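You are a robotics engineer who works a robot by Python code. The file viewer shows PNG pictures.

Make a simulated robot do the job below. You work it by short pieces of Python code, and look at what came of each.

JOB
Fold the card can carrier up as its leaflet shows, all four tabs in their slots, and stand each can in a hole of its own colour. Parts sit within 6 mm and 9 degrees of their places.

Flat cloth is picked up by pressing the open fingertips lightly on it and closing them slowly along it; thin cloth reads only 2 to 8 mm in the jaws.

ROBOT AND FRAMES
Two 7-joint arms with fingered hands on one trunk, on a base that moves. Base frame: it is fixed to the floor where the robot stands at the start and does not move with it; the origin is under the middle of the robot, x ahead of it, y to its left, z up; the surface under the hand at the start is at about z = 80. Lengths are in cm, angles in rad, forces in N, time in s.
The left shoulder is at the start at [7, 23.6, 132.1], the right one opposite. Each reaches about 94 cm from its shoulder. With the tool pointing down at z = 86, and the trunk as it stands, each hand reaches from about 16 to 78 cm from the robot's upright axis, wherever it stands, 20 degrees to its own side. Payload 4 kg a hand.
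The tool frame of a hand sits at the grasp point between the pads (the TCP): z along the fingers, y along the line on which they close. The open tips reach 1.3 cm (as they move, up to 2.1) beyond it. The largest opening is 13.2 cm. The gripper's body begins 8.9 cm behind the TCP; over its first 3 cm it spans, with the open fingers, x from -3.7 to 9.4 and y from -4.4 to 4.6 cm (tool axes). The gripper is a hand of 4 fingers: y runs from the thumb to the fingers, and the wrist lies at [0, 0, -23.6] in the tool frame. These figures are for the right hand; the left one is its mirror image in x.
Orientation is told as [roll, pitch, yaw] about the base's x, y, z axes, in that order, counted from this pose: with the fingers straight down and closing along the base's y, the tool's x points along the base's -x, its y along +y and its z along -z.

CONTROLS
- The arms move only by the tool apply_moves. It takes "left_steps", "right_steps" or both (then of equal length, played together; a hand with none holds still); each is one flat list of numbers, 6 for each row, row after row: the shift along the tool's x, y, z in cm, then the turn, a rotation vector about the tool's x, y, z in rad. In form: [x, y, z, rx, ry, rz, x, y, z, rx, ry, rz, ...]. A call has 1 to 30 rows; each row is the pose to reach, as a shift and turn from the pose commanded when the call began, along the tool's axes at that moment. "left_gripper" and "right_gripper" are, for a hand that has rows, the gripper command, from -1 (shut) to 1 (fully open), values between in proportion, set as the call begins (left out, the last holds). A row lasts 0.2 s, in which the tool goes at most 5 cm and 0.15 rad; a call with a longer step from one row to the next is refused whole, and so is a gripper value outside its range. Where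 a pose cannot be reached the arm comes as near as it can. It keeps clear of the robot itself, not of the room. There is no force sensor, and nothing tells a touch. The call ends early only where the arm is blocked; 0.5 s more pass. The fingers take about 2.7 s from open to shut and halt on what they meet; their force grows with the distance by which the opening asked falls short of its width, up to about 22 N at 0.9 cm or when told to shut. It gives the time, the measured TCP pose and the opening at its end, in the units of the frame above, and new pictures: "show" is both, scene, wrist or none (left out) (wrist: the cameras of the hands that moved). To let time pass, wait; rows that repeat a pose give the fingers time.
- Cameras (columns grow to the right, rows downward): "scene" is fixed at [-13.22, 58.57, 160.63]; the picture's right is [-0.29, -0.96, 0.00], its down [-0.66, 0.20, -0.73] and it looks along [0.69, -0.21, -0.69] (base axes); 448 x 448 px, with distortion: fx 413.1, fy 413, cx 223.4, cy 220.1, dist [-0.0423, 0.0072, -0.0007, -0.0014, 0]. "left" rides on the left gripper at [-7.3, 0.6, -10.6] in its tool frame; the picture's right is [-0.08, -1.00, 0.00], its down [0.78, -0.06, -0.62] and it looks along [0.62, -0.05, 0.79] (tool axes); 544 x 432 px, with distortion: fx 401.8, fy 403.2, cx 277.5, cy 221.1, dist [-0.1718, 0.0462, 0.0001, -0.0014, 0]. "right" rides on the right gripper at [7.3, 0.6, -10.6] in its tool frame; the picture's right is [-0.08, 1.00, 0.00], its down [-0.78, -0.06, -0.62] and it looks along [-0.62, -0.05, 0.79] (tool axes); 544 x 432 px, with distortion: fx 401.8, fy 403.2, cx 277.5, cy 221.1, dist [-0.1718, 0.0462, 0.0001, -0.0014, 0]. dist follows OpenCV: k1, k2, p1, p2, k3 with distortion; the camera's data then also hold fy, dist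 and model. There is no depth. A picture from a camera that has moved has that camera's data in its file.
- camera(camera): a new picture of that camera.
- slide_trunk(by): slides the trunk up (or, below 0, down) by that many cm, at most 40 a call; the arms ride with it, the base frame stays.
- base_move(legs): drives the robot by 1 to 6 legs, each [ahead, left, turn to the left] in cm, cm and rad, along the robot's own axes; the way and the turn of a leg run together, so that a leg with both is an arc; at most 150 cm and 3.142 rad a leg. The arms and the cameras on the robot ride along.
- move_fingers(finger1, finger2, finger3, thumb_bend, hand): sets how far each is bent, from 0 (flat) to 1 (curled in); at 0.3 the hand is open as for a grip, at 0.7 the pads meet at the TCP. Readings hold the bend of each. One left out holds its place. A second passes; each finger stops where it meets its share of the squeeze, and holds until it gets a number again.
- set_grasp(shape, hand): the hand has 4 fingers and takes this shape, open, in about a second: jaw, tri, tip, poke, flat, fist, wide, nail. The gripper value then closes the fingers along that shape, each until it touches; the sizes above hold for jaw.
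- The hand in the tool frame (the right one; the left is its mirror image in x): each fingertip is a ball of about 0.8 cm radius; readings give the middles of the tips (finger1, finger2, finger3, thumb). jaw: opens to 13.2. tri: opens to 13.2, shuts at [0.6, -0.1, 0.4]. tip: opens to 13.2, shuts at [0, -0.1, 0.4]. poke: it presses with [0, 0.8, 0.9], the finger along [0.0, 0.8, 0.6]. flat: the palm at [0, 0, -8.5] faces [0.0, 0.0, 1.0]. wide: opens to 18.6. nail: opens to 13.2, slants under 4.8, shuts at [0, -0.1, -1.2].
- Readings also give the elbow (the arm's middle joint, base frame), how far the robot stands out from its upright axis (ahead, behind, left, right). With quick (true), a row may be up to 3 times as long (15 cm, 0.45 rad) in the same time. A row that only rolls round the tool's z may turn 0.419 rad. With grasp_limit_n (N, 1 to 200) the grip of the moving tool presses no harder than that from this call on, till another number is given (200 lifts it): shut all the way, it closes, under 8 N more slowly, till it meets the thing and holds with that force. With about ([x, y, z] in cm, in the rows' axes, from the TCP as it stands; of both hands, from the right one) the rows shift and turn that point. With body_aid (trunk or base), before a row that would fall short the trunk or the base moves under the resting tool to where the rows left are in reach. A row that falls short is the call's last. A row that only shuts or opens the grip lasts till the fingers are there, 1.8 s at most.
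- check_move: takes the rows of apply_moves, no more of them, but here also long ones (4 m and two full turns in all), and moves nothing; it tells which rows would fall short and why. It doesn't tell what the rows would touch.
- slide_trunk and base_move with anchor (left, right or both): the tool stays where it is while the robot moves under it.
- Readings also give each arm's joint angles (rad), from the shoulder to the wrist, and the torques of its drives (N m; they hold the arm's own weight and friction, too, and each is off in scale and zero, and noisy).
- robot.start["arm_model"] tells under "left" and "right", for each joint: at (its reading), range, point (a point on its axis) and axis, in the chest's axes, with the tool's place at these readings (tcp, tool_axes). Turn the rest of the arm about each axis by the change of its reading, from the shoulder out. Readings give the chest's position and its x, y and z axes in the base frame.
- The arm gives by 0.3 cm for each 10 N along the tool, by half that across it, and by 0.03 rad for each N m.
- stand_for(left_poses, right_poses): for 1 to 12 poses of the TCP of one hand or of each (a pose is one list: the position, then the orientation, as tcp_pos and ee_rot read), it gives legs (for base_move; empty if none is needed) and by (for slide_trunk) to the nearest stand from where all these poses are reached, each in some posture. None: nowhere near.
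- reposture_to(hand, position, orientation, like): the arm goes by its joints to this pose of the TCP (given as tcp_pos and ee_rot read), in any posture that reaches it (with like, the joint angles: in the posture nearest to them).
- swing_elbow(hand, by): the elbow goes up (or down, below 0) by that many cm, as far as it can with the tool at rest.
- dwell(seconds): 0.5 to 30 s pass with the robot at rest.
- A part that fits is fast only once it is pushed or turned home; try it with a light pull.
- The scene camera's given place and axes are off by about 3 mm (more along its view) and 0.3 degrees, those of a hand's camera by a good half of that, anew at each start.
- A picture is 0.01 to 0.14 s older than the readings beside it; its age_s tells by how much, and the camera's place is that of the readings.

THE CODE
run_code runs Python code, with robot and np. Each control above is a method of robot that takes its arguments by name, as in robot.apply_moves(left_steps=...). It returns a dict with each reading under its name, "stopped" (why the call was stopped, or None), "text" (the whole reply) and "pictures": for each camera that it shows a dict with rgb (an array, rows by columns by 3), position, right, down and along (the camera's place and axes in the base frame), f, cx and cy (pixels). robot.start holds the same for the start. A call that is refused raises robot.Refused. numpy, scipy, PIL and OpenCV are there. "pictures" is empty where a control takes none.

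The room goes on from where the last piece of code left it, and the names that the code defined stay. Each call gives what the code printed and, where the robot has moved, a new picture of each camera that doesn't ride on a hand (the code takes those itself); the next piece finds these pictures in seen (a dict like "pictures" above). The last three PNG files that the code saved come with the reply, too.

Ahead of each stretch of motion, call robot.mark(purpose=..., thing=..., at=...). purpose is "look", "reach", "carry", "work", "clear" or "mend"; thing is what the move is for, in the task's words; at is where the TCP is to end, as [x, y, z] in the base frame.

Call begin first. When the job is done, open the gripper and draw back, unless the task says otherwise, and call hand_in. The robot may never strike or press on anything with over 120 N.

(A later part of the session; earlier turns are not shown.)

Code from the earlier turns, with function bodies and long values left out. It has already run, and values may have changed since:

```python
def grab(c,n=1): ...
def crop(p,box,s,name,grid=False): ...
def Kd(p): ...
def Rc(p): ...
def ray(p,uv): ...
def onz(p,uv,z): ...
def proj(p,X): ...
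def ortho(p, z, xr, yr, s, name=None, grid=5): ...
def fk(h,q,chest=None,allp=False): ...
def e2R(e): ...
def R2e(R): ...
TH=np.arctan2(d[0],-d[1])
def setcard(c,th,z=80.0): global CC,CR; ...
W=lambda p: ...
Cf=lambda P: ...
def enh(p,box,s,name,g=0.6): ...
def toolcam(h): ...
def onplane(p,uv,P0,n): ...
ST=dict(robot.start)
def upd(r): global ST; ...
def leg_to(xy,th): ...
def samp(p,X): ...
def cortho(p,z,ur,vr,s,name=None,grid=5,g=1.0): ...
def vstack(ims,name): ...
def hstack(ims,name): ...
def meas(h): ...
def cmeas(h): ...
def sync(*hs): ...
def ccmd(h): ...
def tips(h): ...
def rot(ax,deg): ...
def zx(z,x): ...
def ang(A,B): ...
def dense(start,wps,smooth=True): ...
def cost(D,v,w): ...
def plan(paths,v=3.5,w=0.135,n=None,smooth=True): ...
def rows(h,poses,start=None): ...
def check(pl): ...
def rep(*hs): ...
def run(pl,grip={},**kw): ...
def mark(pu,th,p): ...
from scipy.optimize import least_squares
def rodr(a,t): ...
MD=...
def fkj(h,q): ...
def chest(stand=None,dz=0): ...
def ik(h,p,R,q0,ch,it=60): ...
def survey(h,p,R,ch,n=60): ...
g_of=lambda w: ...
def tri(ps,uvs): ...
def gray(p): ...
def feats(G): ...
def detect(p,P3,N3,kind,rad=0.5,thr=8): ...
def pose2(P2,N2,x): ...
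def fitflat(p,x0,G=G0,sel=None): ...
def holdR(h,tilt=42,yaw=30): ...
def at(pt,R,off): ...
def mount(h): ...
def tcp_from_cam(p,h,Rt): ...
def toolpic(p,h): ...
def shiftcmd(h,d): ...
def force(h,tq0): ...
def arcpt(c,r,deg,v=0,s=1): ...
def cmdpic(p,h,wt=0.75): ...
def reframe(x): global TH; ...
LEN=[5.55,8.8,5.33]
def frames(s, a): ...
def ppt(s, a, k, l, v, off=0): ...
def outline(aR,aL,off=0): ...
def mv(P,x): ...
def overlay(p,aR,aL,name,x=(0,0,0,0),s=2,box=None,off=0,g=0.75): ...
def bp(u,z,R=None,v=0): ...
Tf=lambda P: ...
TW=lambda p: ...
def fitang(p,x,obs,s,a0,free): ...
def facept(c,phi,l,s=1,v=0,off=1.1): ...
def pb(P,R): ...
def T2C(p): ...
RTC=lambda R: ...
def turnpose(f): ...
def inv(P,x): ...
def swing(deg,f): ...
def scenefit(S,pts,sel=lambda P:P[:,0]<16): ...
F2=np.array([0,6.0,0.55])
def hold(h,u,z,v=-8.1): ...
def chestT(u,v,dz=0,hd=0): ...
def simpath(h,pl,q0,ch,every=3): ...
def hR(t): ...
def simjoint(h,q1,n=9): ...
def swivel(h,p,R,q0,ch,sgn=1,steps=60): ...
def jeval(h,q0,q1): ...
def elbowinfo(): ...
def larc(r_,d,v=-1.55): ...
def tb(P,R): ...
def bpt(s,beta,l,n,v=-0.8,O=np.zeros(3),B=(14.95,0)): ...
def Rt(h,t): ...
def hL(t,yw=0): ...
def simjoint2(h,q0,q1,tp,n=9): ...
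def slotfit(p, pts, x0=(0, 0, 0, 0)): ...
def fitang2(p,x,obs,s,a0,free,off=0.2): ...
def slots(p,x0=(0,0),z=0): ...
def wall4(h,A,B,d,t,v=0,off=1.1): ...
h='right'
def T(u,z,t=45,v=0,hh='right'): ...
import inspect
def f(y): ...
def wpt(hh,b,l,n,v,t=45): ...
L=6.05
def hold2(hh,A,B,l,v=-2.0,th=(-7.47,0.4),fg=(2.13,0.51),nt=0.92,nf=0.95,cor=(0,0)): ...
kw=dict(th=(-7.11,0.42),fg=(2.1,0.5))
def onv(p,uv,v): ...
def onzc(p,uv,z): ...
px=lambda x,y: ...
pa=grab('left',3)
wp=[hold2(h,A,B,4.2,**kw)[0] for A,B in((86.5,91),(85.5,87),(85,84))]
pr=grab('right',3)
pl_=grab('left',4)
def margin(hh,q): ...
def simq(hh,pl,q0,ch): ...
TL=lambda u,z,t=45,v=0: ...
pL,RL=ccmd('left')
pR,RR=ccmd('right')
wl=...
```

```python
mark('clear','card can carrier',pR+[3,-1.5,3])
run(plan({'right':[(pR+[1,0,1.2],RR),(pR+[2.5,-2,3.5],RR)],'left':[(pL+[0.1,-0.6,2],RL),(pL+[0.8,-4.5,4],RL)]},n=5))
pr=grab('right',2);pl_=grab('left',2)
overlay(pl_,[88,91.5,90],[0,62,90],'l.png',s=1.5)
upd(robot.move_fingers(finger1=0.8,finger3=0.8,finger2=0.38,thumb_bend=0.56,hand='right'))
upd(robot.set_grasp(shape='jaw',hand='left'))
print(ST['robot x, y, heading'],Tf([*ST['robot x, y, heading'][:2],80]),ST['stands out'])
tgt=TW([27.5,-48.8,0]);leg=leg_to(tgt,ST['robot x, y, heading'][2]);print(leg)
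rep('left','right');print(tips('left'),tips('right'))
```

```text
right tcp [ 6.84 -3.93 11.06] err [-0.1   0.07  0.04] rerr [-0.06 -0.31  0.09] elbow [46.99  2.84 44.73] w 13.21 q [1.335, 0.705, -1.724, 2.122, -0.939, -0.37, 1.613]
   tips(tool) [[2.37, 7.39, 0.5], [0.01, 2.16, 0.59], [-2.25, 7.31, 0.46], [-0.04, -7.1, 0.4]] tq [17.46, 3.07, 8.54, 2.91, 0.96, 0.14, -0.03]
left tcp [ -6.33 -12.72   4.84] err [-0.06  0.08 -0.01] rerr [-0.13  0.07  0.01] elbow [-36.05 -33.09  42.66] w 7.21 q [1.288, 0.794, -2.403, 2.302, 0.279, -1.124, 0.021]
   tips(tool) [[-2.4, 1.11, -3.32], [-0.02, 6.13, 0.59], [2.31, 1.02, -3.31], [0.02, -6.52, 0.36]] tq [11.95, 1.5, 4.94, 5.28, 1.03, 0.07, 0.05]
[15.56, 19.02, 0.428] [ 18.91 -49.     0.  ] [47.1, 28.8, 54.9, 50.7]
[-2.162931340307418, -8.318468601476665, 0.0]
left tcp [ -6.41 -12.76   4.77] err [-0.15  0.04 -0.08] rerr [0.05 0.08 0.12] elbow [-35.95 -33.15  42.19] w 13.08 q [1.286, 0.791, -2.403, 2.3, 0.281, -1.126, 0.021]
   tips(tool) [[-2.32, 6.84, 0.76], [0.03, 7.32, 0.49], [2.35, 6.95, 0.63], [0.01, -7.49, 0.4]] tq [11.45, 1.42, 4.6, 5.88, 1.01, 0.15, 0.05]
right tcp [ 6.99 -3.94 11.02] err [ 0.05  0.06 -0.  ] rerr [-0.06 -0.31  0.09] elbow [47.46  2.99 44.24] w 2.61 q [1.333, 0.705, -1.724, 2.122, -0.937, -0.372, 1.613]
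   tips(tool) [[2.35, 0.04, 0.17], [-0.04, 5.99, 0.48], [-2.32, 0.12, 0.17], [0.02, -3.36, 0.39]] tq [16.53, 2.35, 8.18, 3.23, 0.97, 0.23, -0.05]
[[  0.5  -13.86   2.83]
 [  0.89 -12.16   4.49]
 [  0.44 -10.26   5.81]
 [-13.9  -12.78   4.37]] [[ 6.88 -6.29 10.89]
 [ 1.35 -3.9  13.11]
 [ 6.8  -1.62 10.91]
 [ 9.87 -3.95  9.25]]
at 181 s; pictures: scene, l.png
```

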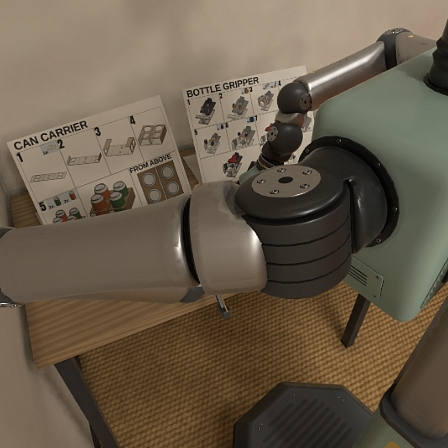

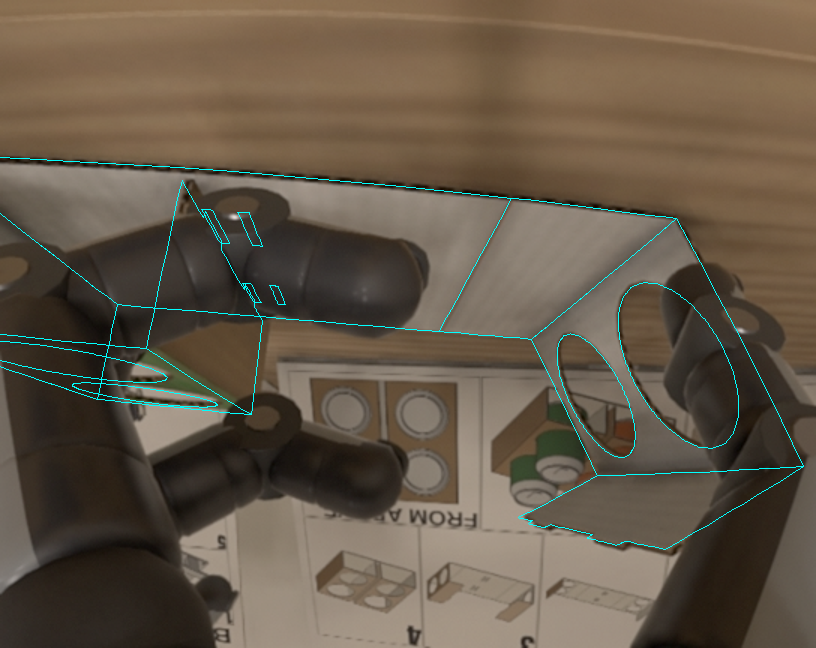

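```python
mark('reach','left wall of the card can carrier',TL(17.3,1.05,45,-7.3)[0])
r=upd(robot.base_move(legs=[leg],anchor='both'));print(r['stopped']);sync();rep('left','right');print(Tf([*ST['robot x, y, heading'][:2],80]),ST['robot x, y, heading'])
pl_=grab('left',3);pr=grab('right',3)
overlay(pl_,[88,91.5,90],[0,62,90],'l.png');overlay(pr,[88,91.5,90],[0,62,90],'r.png');print(slots(pl_),slots(pr))
```

```text
None
left tcp [ -6.31 -12.65   4.82] err [0. 0. 0.] rerr [0. 0. 0.] elbow [-30.57 -39.86  46.47] w 13.17 q [1.381, 1.049, -2.48, 2.269, 0.26, -0.859, -0.079]
   tips(tool) [[-2.29, 7.41, 0.47], [-0.03, 7.41, 0.48], [2.29, 7.35, 0.5], [0.03, -7.61, 0.4]] tq [10.07, 1.62, 4.75, 4.98, 1.19, 0.1, -0.02]
right tcp [ 6.61 -3.95 11.05] err [0. 0. 0.] rerr [0. 0. 0.] elbow [46.67  4.49 43.97] w 2.08 q [1.333, 0.442, -1.709, 1.934, -0.969, -0.379, 1.702]
   tips(tool) [[2.22, -0.76, -0.89], [-0.04, 5.99, 0.48], [-2.31, -0.83, -0.75], [0.02, -3.36, 0.39]] tq [18.91, 1.54, 9.09, 3.41, 0.99, 0.12, 0.01]
[ 27.01 -48.95   0.  ] [16.82, 11.02, 0.423]
{} {}
at 184 s; pictures: scene, l.png, r.png
```

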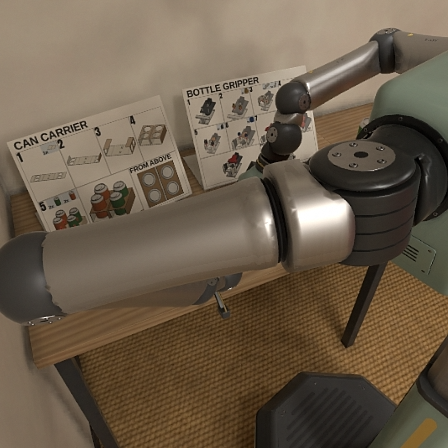

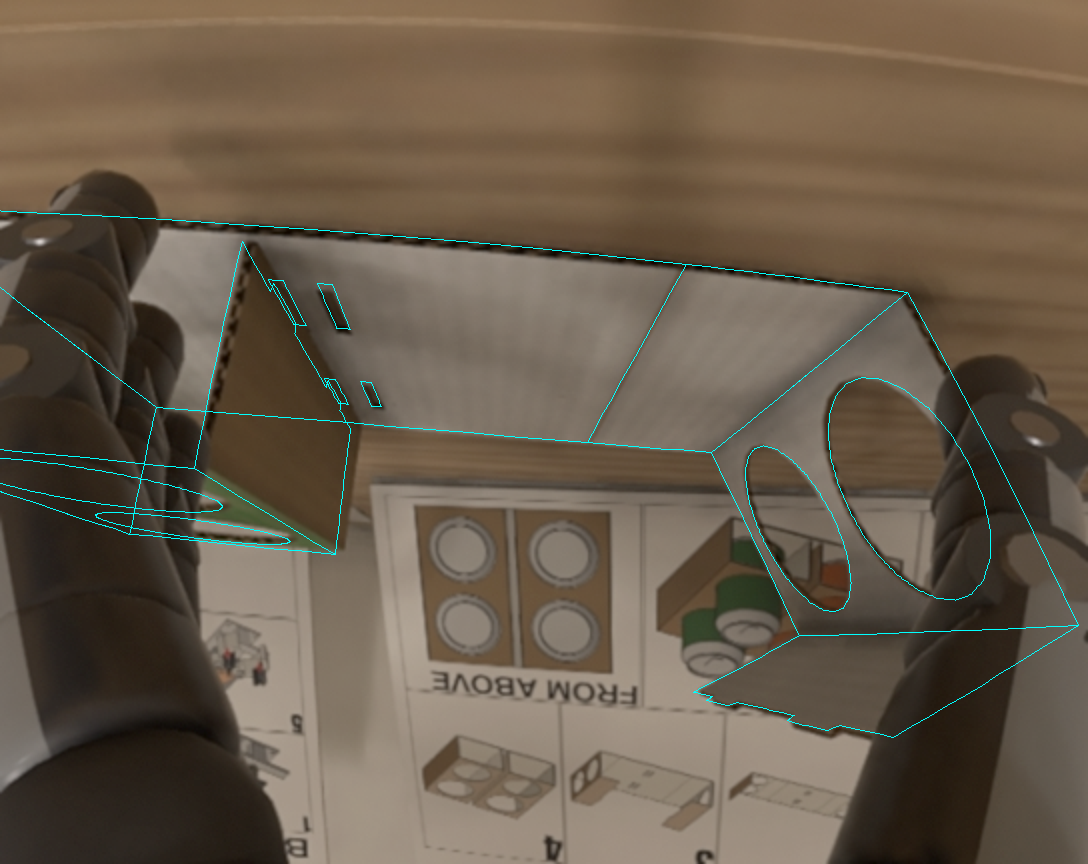

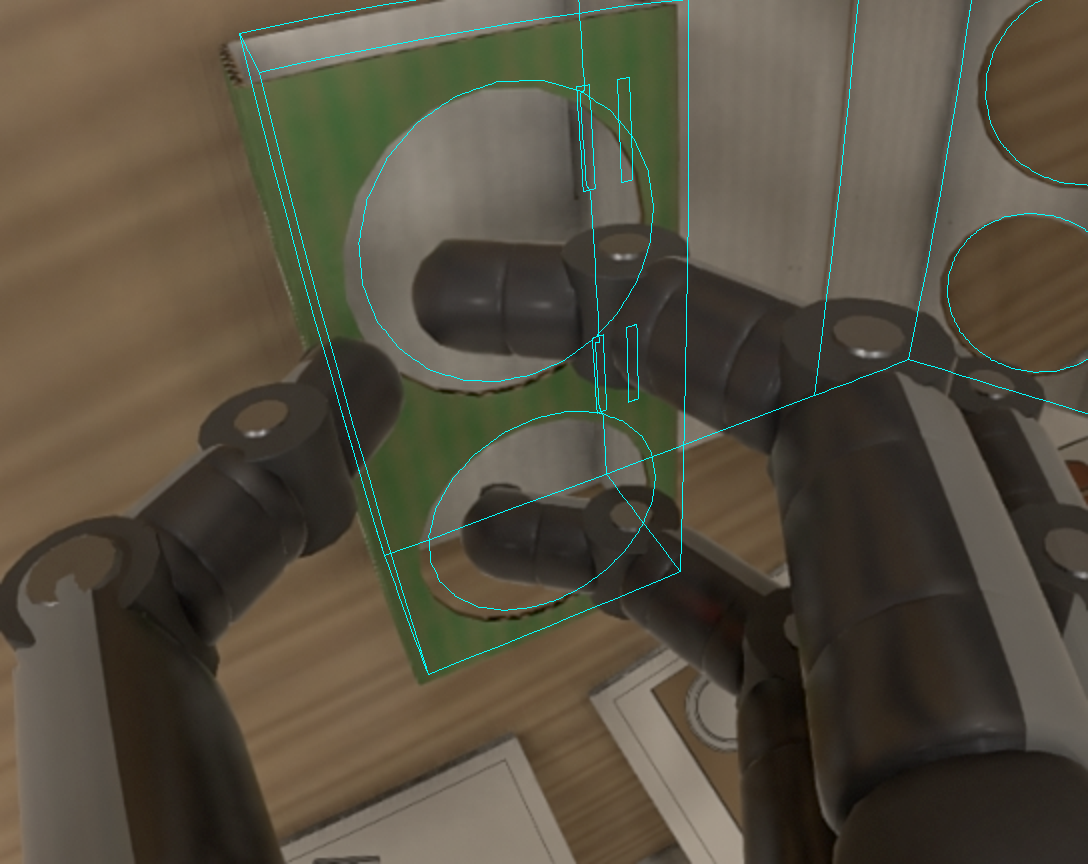

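```python
print(ST['right_bend'])
FB={.3:[(7.4,.5),(6.9,-1.5),(5.6,-4.6),(2.8,-8.5)],.38:[(6,.5),(6.1,-1.5),(5.4,-4.5),(2.8,-8.5)],.56:[(3.2,.5),(4.3,-1.1),(4.9,-4.2),(2.8,-8.5)],.62:[(2.1,.5),(3.5,-.9),(4.6,-4),(2.8,-8.5)],.8:[(-.8,-.8),(1.4,-.9),(4.3,-3.6),(2.8,-8.5)],1:[(0,-3.3),(2,-2.4),(5,-4),(2.8,-8.5)]}
def handpts(hh,b):
    s=1 if hh=='right' else -1;o=[]
    for x,bb,sg in zip((2.3,0,-2.3,0),b,(1,1,1,-1)):
        c=np.array(FB[bb])
        for i in range(3):
            for t in np.linspace(0,1,4): y,z=c[i]+(c[i+1]-c[i])*t;o.append([s*x,sg*y-(0.2 if sg<0 else 0),z,0.95])
    for x in np.linspace(-3,8.6,6):
        for y in(-3.6,0,3.8):
            for z in(-9.7,-12,-15): o.append([s*x,y,z,0.9])
    return np.array(o)
def cardpts(aR,aL):
    o=[]
    for s,a in((1,aR),(-1,aL)):
        for k in range(3):
            for l in np.linspace(0,LEN[k]+(.3 if k==2 else 0),10):
                for v in np.linspace(-8.6,8.6,25): o.append(ppt(s,a,k,l,v,0.1))
    return np.array(o)
from scipy.spatial.distance import cdist
def posed(hp,pose): return pose[0]+hp[:,:3]@pose[1].T
def clr(hp,pose,X,r=0.1): return (cdist(posed(hp,pose),X)-hp[:,3:]).min()-r
HLo=handpts('left',(.3,.3,.3,.3));HL2=handpts('left',(.3,.62,.3,.3));HRh=handpts('right',(.8,.38,.8,.56))
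RH=rot('x',25)@Rt('right',14)
poseR=(at([1.75,-7.7,6.6],RH,F2),RH)
print(poseR[0]+np.array([[2.22,-.76,-.89],[0,6,.5],[-2.3,-.8,-.8],[0,-3.36,.39]])@RH.T)
pL,RL=ccmd('left');pR,RR=ccmd('right')
wl=[(pL+[-5,-1.5,3],rot('x',25)@Rt('left',18)),TL(18.5,3.5,41,-12),TL(18,1.6,45,-9),TL(17.7,1.05,45,-7.3)]
wr=[(poseR[0]+[0.6,0,2.2],RH),(poseR[0]+[0.45,0,0.5],RH)]
pl=plan({'left':wl,'right':wr})
X=cardpts([88,91.5,90],[0,62,90])
for a,b in zip(pl['left'],pl['right']): print('%.1f %.1f %.1f  lowest %.1f'%(clr(HLo,a,X),clr(HRh,b,X),clr(HLo,a,posed(HRh,b),.95),posed(HLo,a)[:,2].min()))
print(simq('left',pl['left'],ST['left_joint angles'],chest()),simq('right',pl['right'],ST['right_joint angles'],chest()))
for p in(TL(12.5,5.3,45,-7.3),TL(11.3,4,57,-1.5),TL(10.6,4.2,18,-1.5)): print(clr(HLo,p,posed(HRh,poseR),.95),clr(HL2,p,posed(HRh,poseR),.95))
check(pl)
```

```text
[0.8, 0.38, 0.8, 0.56]
[[ 8.66 -9.61  5.45]
 [ 1.76 -7.72  6.64]
 [ 8.67 -5.47  7.27]
 [10.87 -6.81  4.69]]
1.7 2.5 7.2  lowest 4.1
3.5 2.5 6.9  lowest 5.2
3.4 2.5 7.2  lowest 5.4
3.4 2.4 7.3  lowest 5.1
3.5 2.2 7.4  lowest 4.7
3.4 1.9 7.7  lowest 4.3
3.1 1.6 8.0  lowest 3.9
2.4 1.3 8.3  lowest 3.4
0.4 0.4 8.4  lowest 1.5
0.1 0.1 8.1  lowest 1.0
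(array([ 1.56,  0.8 , -2.35,  1.35, -0.51,  0.89,  0.4 ]), 'e 0.0 margin 0.08 elbow u -32..-27 z 48..53') (array([ 1.33,  0.02, -1.94,  1.9 , -1.38, -0.84,  2.24]), 'e 0.0 margin 0.06 elbow u 37..50 z 43..45')
5.394069191560484 5.394069191560484
8.043866385183891 8.043866385183891
1.3405153045186522 1.3405153045186522
every row is in reach
left fingertips at the last pose, as now bent (base frame): [[49.7, 47.2, 91.5], [51.9, 47.3, 91.5], [54.2, 47.5, 91.5], [51.3, 58.0, 81.0]]
right fingertips at the last pose, as now bent (base frame): [[50.6, 30.9, 85.8], [52.2, 37.9, 87.1], [54.8, 31.1, 87.7], [53.6, 28.9, 85.1]]
at 184 s; pictures: scene
```

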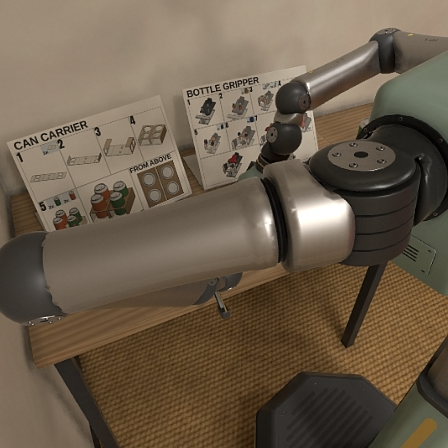

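```python
poseR=(at([1.75,-7.8,6.6],RH,F2),RH)
wr=[(poseR[0]+[0.7,0,2.2],RH),(poseR[0]+[0.45,0,0.5],RH)]
wl[-1]=TL(17.8,1.05,45,-7.4)
run(plan({'left':wl,'right':wr}))
TQ={k:np.array(ST[k+'_joint torques']) for k in('left','right')}
print(tips('left'),tips('right'),Tf(ST['left_elbow']))
pl_=grab('left',3);pr=grab('right',3)
overlay(pl_,[88,91.5,90],[0,62,90],'l.png');overlay(pr,[88,91.5,90],[0,62,90],'r.png');print(slots(pl_),slots(pr))
```

```text
left tcp [-12.94  -7.37   6.74] err [-0.22  0.03  0.05] rerr [-0.23  0.25  0.12] elbow [-28.6  -32.55  47.27] w 13.14 q [1.454, 0.857, -2.094, 1.342, -0.794, 0.819, 0.234]
   tips(tool) [[-2.29, 7.41, 0.47], [-0.03, 7.41, 0.48], [2.29, 7.35, 0.5], [-0.01, -7.53, 0.38]] tq [16.67, 0.62, 6.55, -0.96, 0.56, 0.5, -0.11]
right tcp [ 8.53 -7.24  6.39] err [0.37 0.17 0.12] rerr [ 0.04  0.24 -0.03] elbow [30.76  1.3  46.63] w 2.08 q [1.461, -0.038, -2.065, 1.948, -1.286, -0.766, 2.339]
   tips(tool) [[2.22, -0.76, -0.89], [-0.04, 5.99, 0.48], [-2.31, -0.83, -0.75], [0.02, -3.36, 0.39]] tq [17.18, 1.09, 7.02, 2.67, -0.1, -0.33, 0.01]
[[ -7.34  -9.63  11.63]
 [ -7.34  -7.37  11.62]
 [ -7.37  -5.05  11.55]
 [-18.02  -7.41   1.17]] [[ 9.48 -9.54  6.06]
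 [ 2.6  -7.62  7.32]
 [ 9.52 -5.37  7.84]
 [11.69 -6.76  5.29]] [-27.45 -31.88  47.25]
{} {(1, -1): array([0.3 , 0.06])}
at 187 s; pictures: scene, l.png, r.png
```

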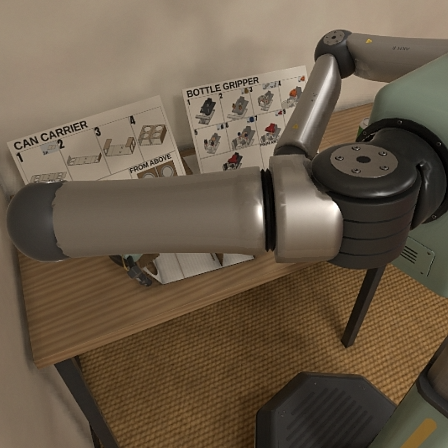

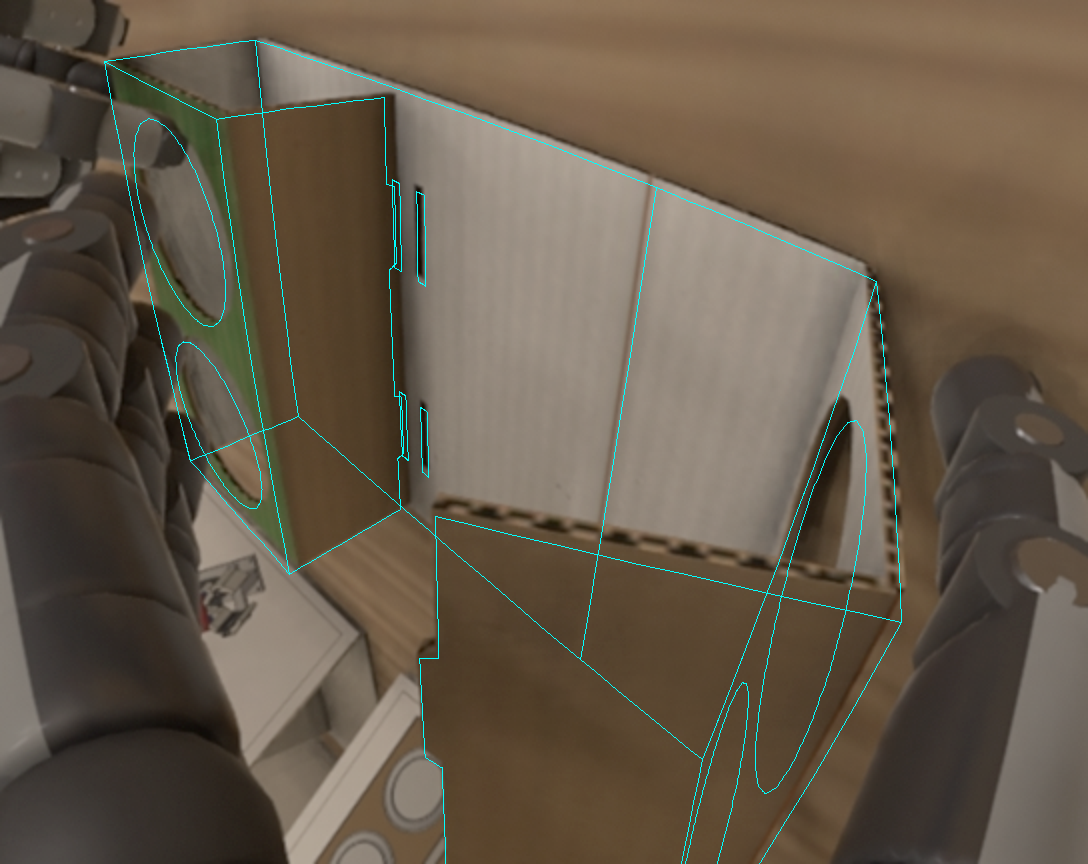

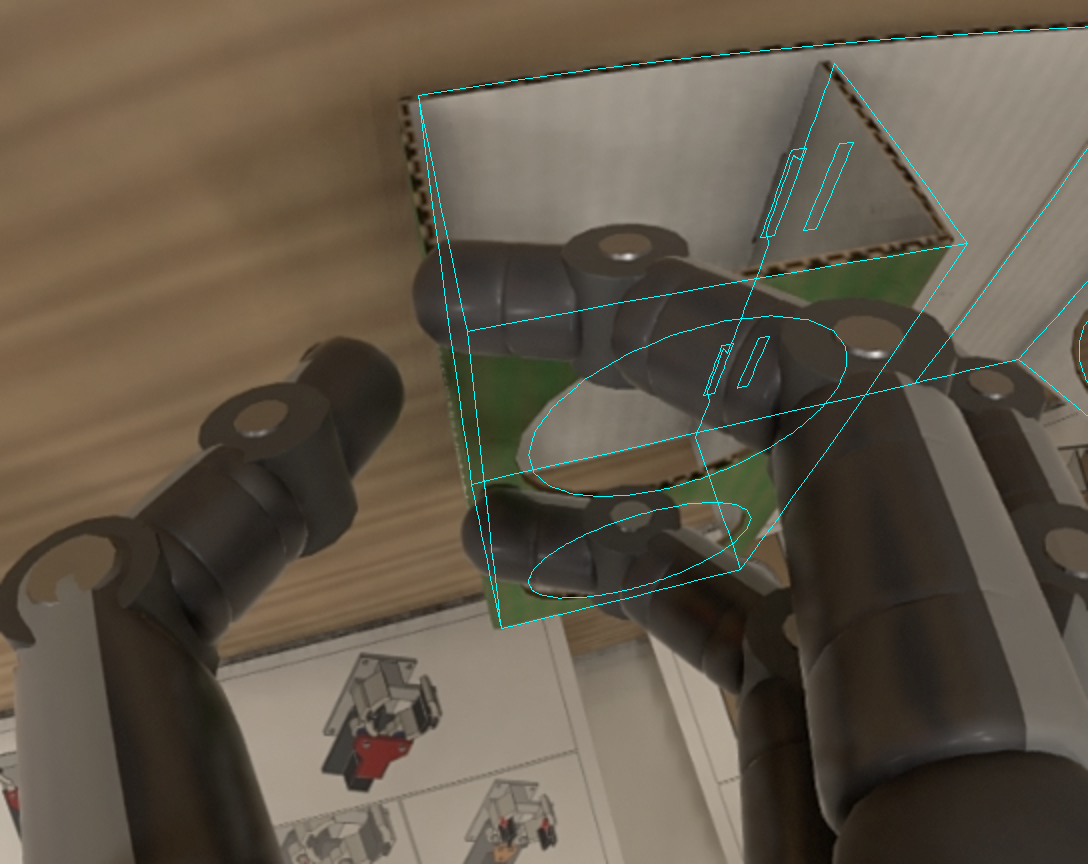

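```python
hl='left'
pR,RR=ccmd('right')
mark('work','left wall of the card can carrier',wpt(hl,58,L,0.1,-7.55)[0])
run({'right':[(pR+[-0.55,-0.15,-0.2],RR),(pR+[-0.7,-0.2,-0.7],RR),(pR+[-0.7,-0.2,-1.2],RR)],'left':[wpt(hl,0,l,0.92,-7.55) for l in(8.1,7.7,7.4)]})
print('F',force('right',TQ['right']),tips('right'))
wp=[wpt(hl,0,l,0.9,-7.55) for l in(6.9,6.5,6.2,L)]+[wpt(hl,b,L,0.9-0.85*np.radians(b),-7.55) for b in(0,4,10,17,24,30)]
run({hl:wp});print('F',force(hl,TQ[hl]),tips(hl))
pl_=grab('left',2);pr=grab('right',2)
overlay(pl_,[88,91.5,90],[27,80,90],'l.png');overlay(pr,[88,91.5,90],[27,80,90],'r.png',s=1.5)
```

```text
right tcp [ 7.76 -7.56  5.42] err [0.3  0.06 0.35] rerr [ 0.05  1.23 -0.14] elbow [30.75  0.83 45.87] w 2.08 q [1.436, -0.047, -2.073, 1.915, -1.257, -0.789, 2.314]
   tips(tool) [[2.22, -0.76, -0.89], [-0.02, 6.25, 0.5], [-2.31, -0.83, -0.75], [0.02, -3.36, 0.39]] tq [13.3, -0.08, 5.79, 2.36, 0.69, 0.83, -0.41]
left tcp [-12.02  -7.45   6.81] err [-0.3   0.1   0.25] rerr [-0.12  1.28  0.18] elbow [-28.92 -32.57  47.29] w 13.2 q [1.45, 0.864, -2.077, 1.379, -0.792, 0.778, 0.257]
   tips(tool) [[-2.29, 7.41, 0.47], [-0.03, 7.41, 0.48], [2.29, 7.35, 0.5], [-0.02, -7.88, 0.24]] tq [14.45, 0.21, 5.67, 1.04, 0.5, 0.51, -0.02]
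F [ 3.57  1.3  11.15] [[ 8.7  -9.86  5.08]
 [ 1.59 -7.96  6.49]
 [ 8.78 -5.69  6.85]
 [10.9  -7.08  4.26]]
left tcp [-9.7  -7.67  8.88] err [-0.37 -0.12 -0.18] rerr [-0.23  0.71  0.24] elbow [-29.19 -33.59  47.96] w 13.2 q [1.471, 0.902, -2.028, 1.492, -0.813, 0.723, 0.318]
   tips(tool) [[-2.29, 7.41, 0.47], [-0.03, 7.41, 0.48], [2.29, 7.35, 0.5], [0.0, -7.7, 0.3]] tq [17.3, -1.66, 8.89, 2.75, 0.89, 2.18, 0.04]
F [-6.45  1.48 -5.88] [[ -4.06  -9.91  13.73]
 [ -4.06  -7.65  13.71]
 [ -4.1   -5.34  13.65]
 [-15.    -7.71   3.29]]
at 190 s; pictures: scene, l.png, r.png
```

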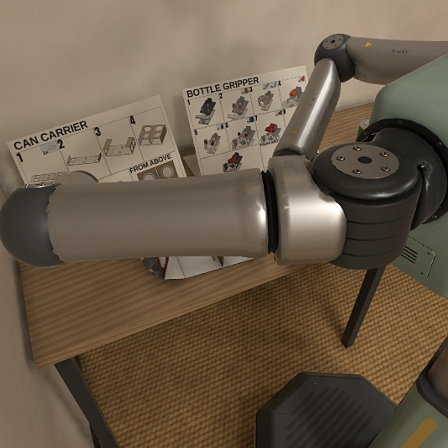

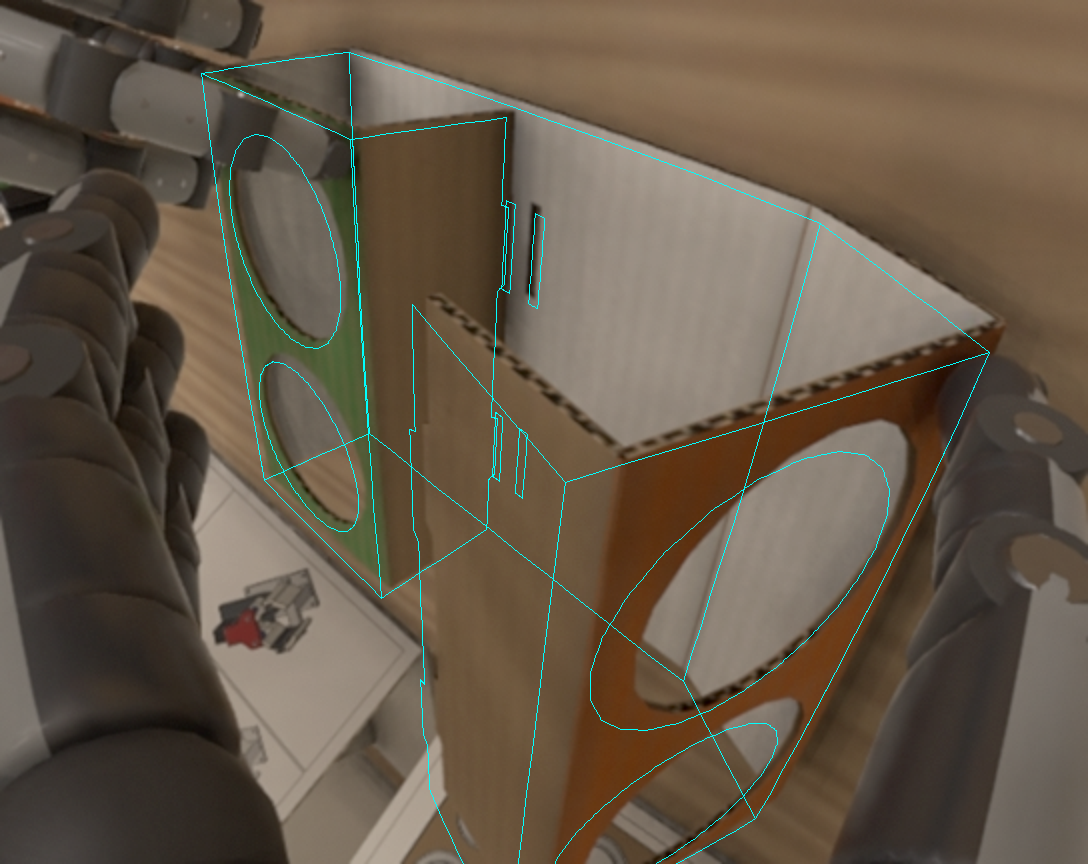

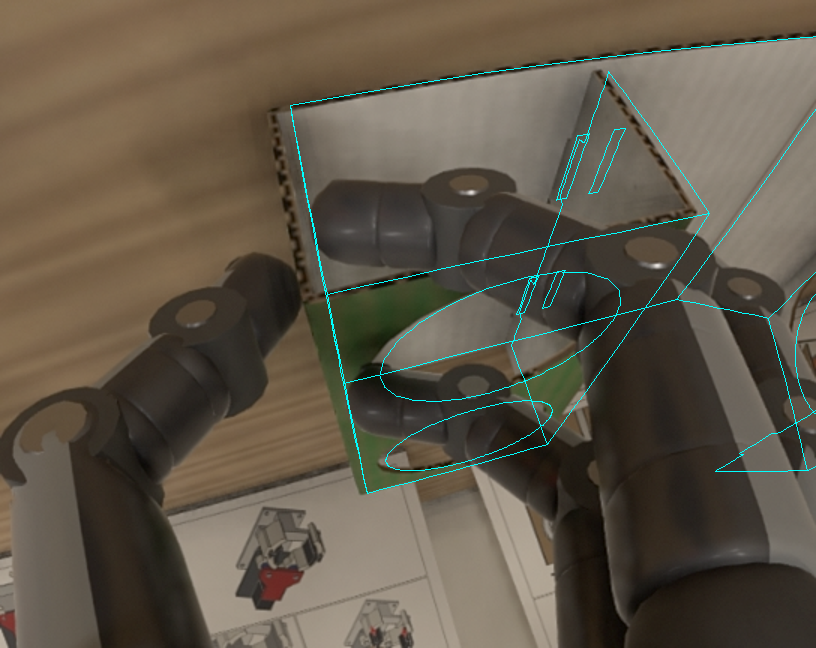

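```python
def fitall(p,obs,s,a0,x0=(0,0,0),base=(),free=(0,1,2)):
    a0=np.array(a0,float);free=list(free)
    def f(y):
        x=(y[0],y[1],y[2],0);a=a0.copy();a[free]=y[3:]
        r=[proj(p,W(mv(ppt(s,a,*m,0.2),x)))[0]-(np.array(uv)/2-.25) for uv,m in obs]
        r+=[proj(p,W(mv(np.array(m,float),x)))[0]-(np.array(uv)/2-.25) for uv,m in base]
        return np.concatenate(r)
    o=least_squares(f,np.r_[x0,a0[free]]);a0[free]=o.x[3:];print('x',np.round(o.x[:3],3).tolist(),'a',a0,'res',o.fun);return (*o.x[:3],0),a0
x,a=fitall(pl_,[((1003,322),(1,0,-8.6)),((618,458),(1,8.8,-8.6)),((428,298),(2,5.33,-8.33))],-1,[25,75,90],base=[((536,205),(-.65,-5.65,0)),((531,297),(-.65,-2.55,0)),((812,205),(-9.5,-8.6,0)),((350,51),(9.4,-8.6,0))])
wp=[wpt(hl,b,L+0.05,0.9-0.85*np.radians(b),-7.7) for b in(36,44,51,57,62)]
wp+=[wpt(hl,b,l,n,-7.7) for b,l,n in((56,6.4,0.1),(45,6.8,0.1),(35,7.1,0),(29,7.1,-0.5),(26,6.9,-1.2))]
run({hl:wp});print(tips(hl))
pl_=grab('left',2)
overlay(pl_,[88,91.5,90],[24,62,90],'l.png',x=x)
```

```text
x [0.19, -0.132, 0.024] a [21.2  82.61 92.64] res [ 2.56 -0.04 -0.39  2.55 -0.71 -3.39 -1.78  1.33 -1.73  0.91  0.14 -0.54 -3.7   0.76]
left tcp [-11.    -7.74   7.47] err [ 0.05 -0.04 -0.12] rerr [-0.06  0.14  0.01] elbow [-28.7  -32.99  47.75] w 13.2 q [1.428, 0.88, -2.04, 1.405, -0.805, 0.766, 0.255]
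   tips(tool) [[-2.29, 7.41, 0.47], [-0.03, 7.41, 0.48], [2.29, 7.35, 0.5], [0.03, -7.52, 0.46]] tq [17.66, 1.68, 7.43, 0.25, 0.31, 0.77, 0.07]
[[ -5.41 -10.03  12.37]
 [ -5.41  -7.77  12.36]
 [ -5.43  -5.45  12.3 ]
 [-16.    -7.72   1.84]]
at 193 s; pictures: scene, l.png
```

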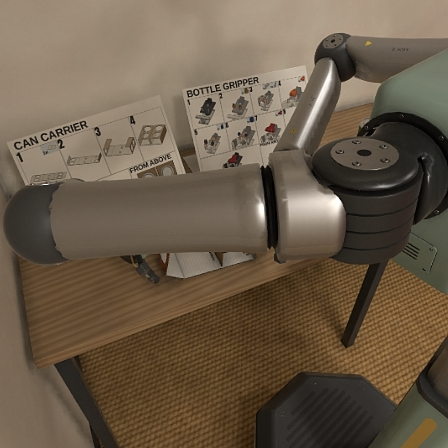

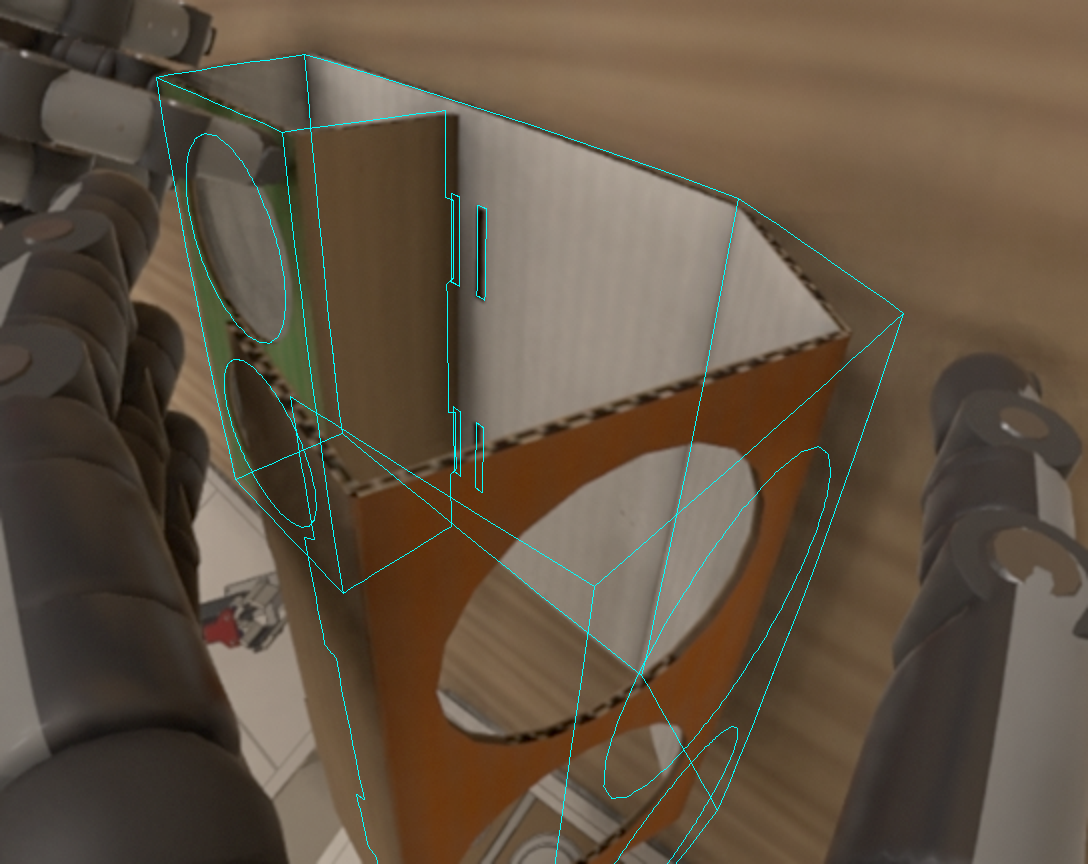

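```python
x,a=fitall(pl_,[((850,336),(1,0,-8.6)),((357,497),(1,8.8,-8.6)),((228,322),(2,5.33,-8.33))],-1,[40,62,90],base=[((481,207),(-.65,-5.65,0)),((480,297),(-.65,-2.55,0)),((738,203),(-9.4,-8.6,0)),((307,55),(9.4,-8.6,0))])
overlay(pl_,[88,91.5,90],a,'l.png',x=x,off=0.2)
pr=grab('right',2);overlay(pr,[88,91.5,90],a,'r.png',x=x,s=1.5)
print(clr(HLo,cmeas(hl),mv(cardpts([88,91.5,90],a),x)))
```

```text
x [0.276, -0.037, 0.013] a [36.54 65.48 90.85] res [ 0.74 -1.16  0.03  1.56 -0.67 -2.72  0.03  1.14 -0.4   1.23 -0.54  1.52 -1.35 -0.47]
0.713485997715538
at 193 s; pictures: l.png, r.png
```

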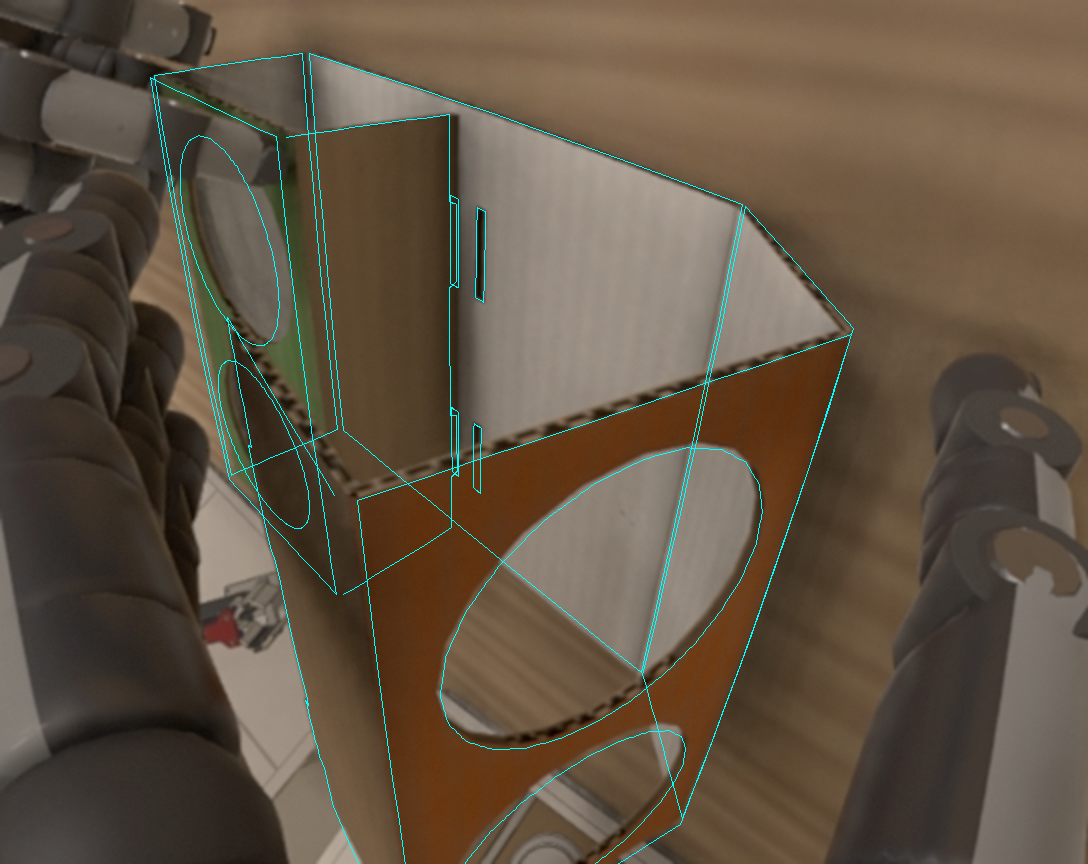

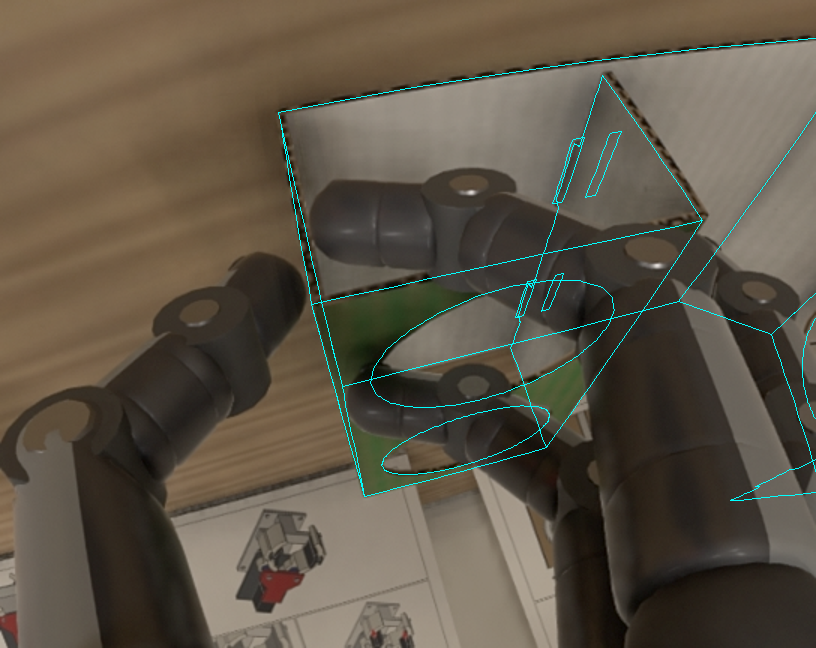

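```python
reframe([x[0],x[1],x[2],0])
wp=[wpt(hl,b,l,n,v,t) for b,l,n,v,t in((33,5.2,-1.3,-7.0,45),(38,4.6,-1.0,-6.2,46),(48,4.5,-0.85,-5,48),(58,4.4,-0.75,-3.8,51),(68,4.3,-0.7,-2.6,53),(77,4.25,-0.68,-2,55))]
pl=plan({hl:wp},v=1.6)
print(simq(hl,pl[hl],ST['left_joint angles'],chest()))
X=cardpts([88,91.5,90],[77,65.5,91]);print([round(clr(handpts(hl,(.3,b,.3,.3))[12:24],wp[-1],X),2) for b in(.3,.38,.56,.62)])
mark('work','left wall of the card can carrier',wp[-1][0])
run(pl);print(tips(hl),Tf(ST['left_elbow']))
pl_=grab('left',2)
overlay(pl_,[88,91.5,90],[77,65.5,91],'l.png',off=0.2);print(slots(pl_))
```

```text
(array([ 1.37,  0.73, -1.97,  1.22, -0.76,  0.97,  0.32]), 'e 0.0 margin 0.53 elbow u -28..-25 z 46..47')
[np.float64(4.47), np.float64(3.2), np.float64(1.13), np.float64(0.79)]
left tcp [-7.15 -2.19 10.35] err [-0.15 -0.19 -0.08] rerr [-0.11  0.28  0.1 ] elbow [-27.5  -28.57  46.19] w 13.2 q [1.374, 0.747, -1.955, 1.243, -0.782, 0.951, 0.311]
   tips(tool) [[-2.29, 7.41, 0.47], [-0.03, 7.41, 0.48], [2.29, 7.35, 0.5], [-0.03, -7.74, 0.3]] tq [19.25, -0.15, 9.1, 2.25, 0.8, 2.03, 0.05]
[[ -2.48  -4.46  16.13]
 [ -2.48  -2.2   16.12]
 [ -2.5    0.12  16.06]
 [-11.37  -2.24   3.86]] [-25.37 -28.49  46.17]
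{}
at 195 s; pictures: scene, l.png
```

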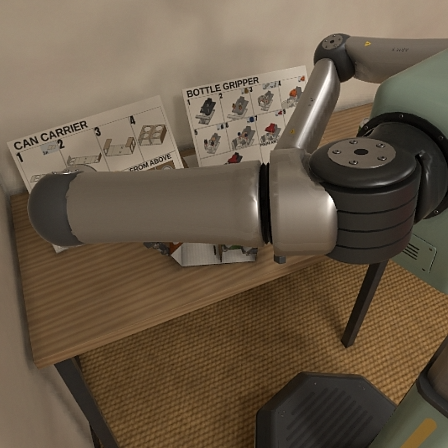

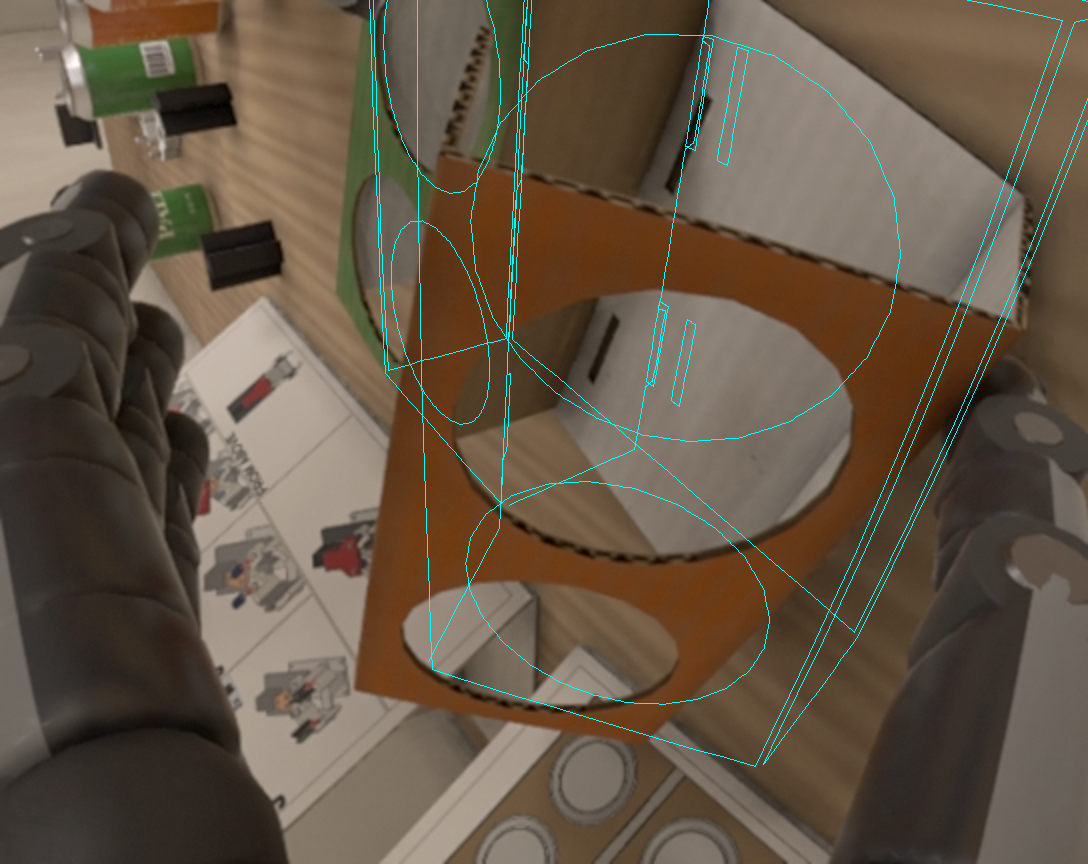

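```python
x,a=fitall(pl_,[((1025,330),(1,0,-8.6)),((440,155),(1,8.8,-8.6)),((355,690),(1,8.8,8.6))],-1,[70,65,91],x0=(2,2,-.3),base=[((705,97),(-.65,-5.65,0)),((673,190),(-.65,-2.55,0)),((614,315),(-.65,2.55,0)),((592,382),(-.65,5.65,0)),((1025,200),(-9.4,-8.6,0))],free=(0,1))
overlay(pl_,[88,91.5,90],a,'l.png',x=x,off=0.2)
pr=grab('right',2);overlay(pr,[88,91.5,90],a,'r.png',x=x,s=2)
rep('right')
print('L',inv(tips('left'),x),'R',inv(tips('right'),x),force('right',TQ['right']))
```

```text
x [2.241, 1.088, -0.247] a [63.07 67.63 91.  ] res [-5.58  0.53 -1.43  5.82 11.09 -4.82  2.44 -1.78  0.94 -1.29  6.8  -0.66  6.03 -2.88  0.92 -5.43]
right tcp [ 7.33 -7.62  5.45] err [0.25 0.05 0.38] rerr [-0.06  0.81 -0.28] elbow [30.46  0.07 46.  ] w 2.17 q [1.422, -0.052, -2.084, 1.897, -1.244, -0.792, 2.306]
   tips(tool) [[2.22, -0.76, -0.89], [-0.02, 6.24, 0.51], [-2.31, -0.83, -0.75], [-0.05, -3.49, 0.32]] tq [16.03, 0.76, 6.54, 2.22, 0.14, -0.21, -0.33]
L [[ -3.22  -6.54  16.13]
 [ -3.77  -4.34  16.12]
 [ -4.36  -2.1   16.06]
 [-12.39  -6.56   3.86]] R [[ 8.5  -9.22  5.12]
 [ 1.15 -8.99  6.47]
 [ 7.62 -5.15  6.89]
 [10.15 -5.93  4.38]] [ 1.9  -0.27  4.51]
at 195 s; pictures: l.png, r.png
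```

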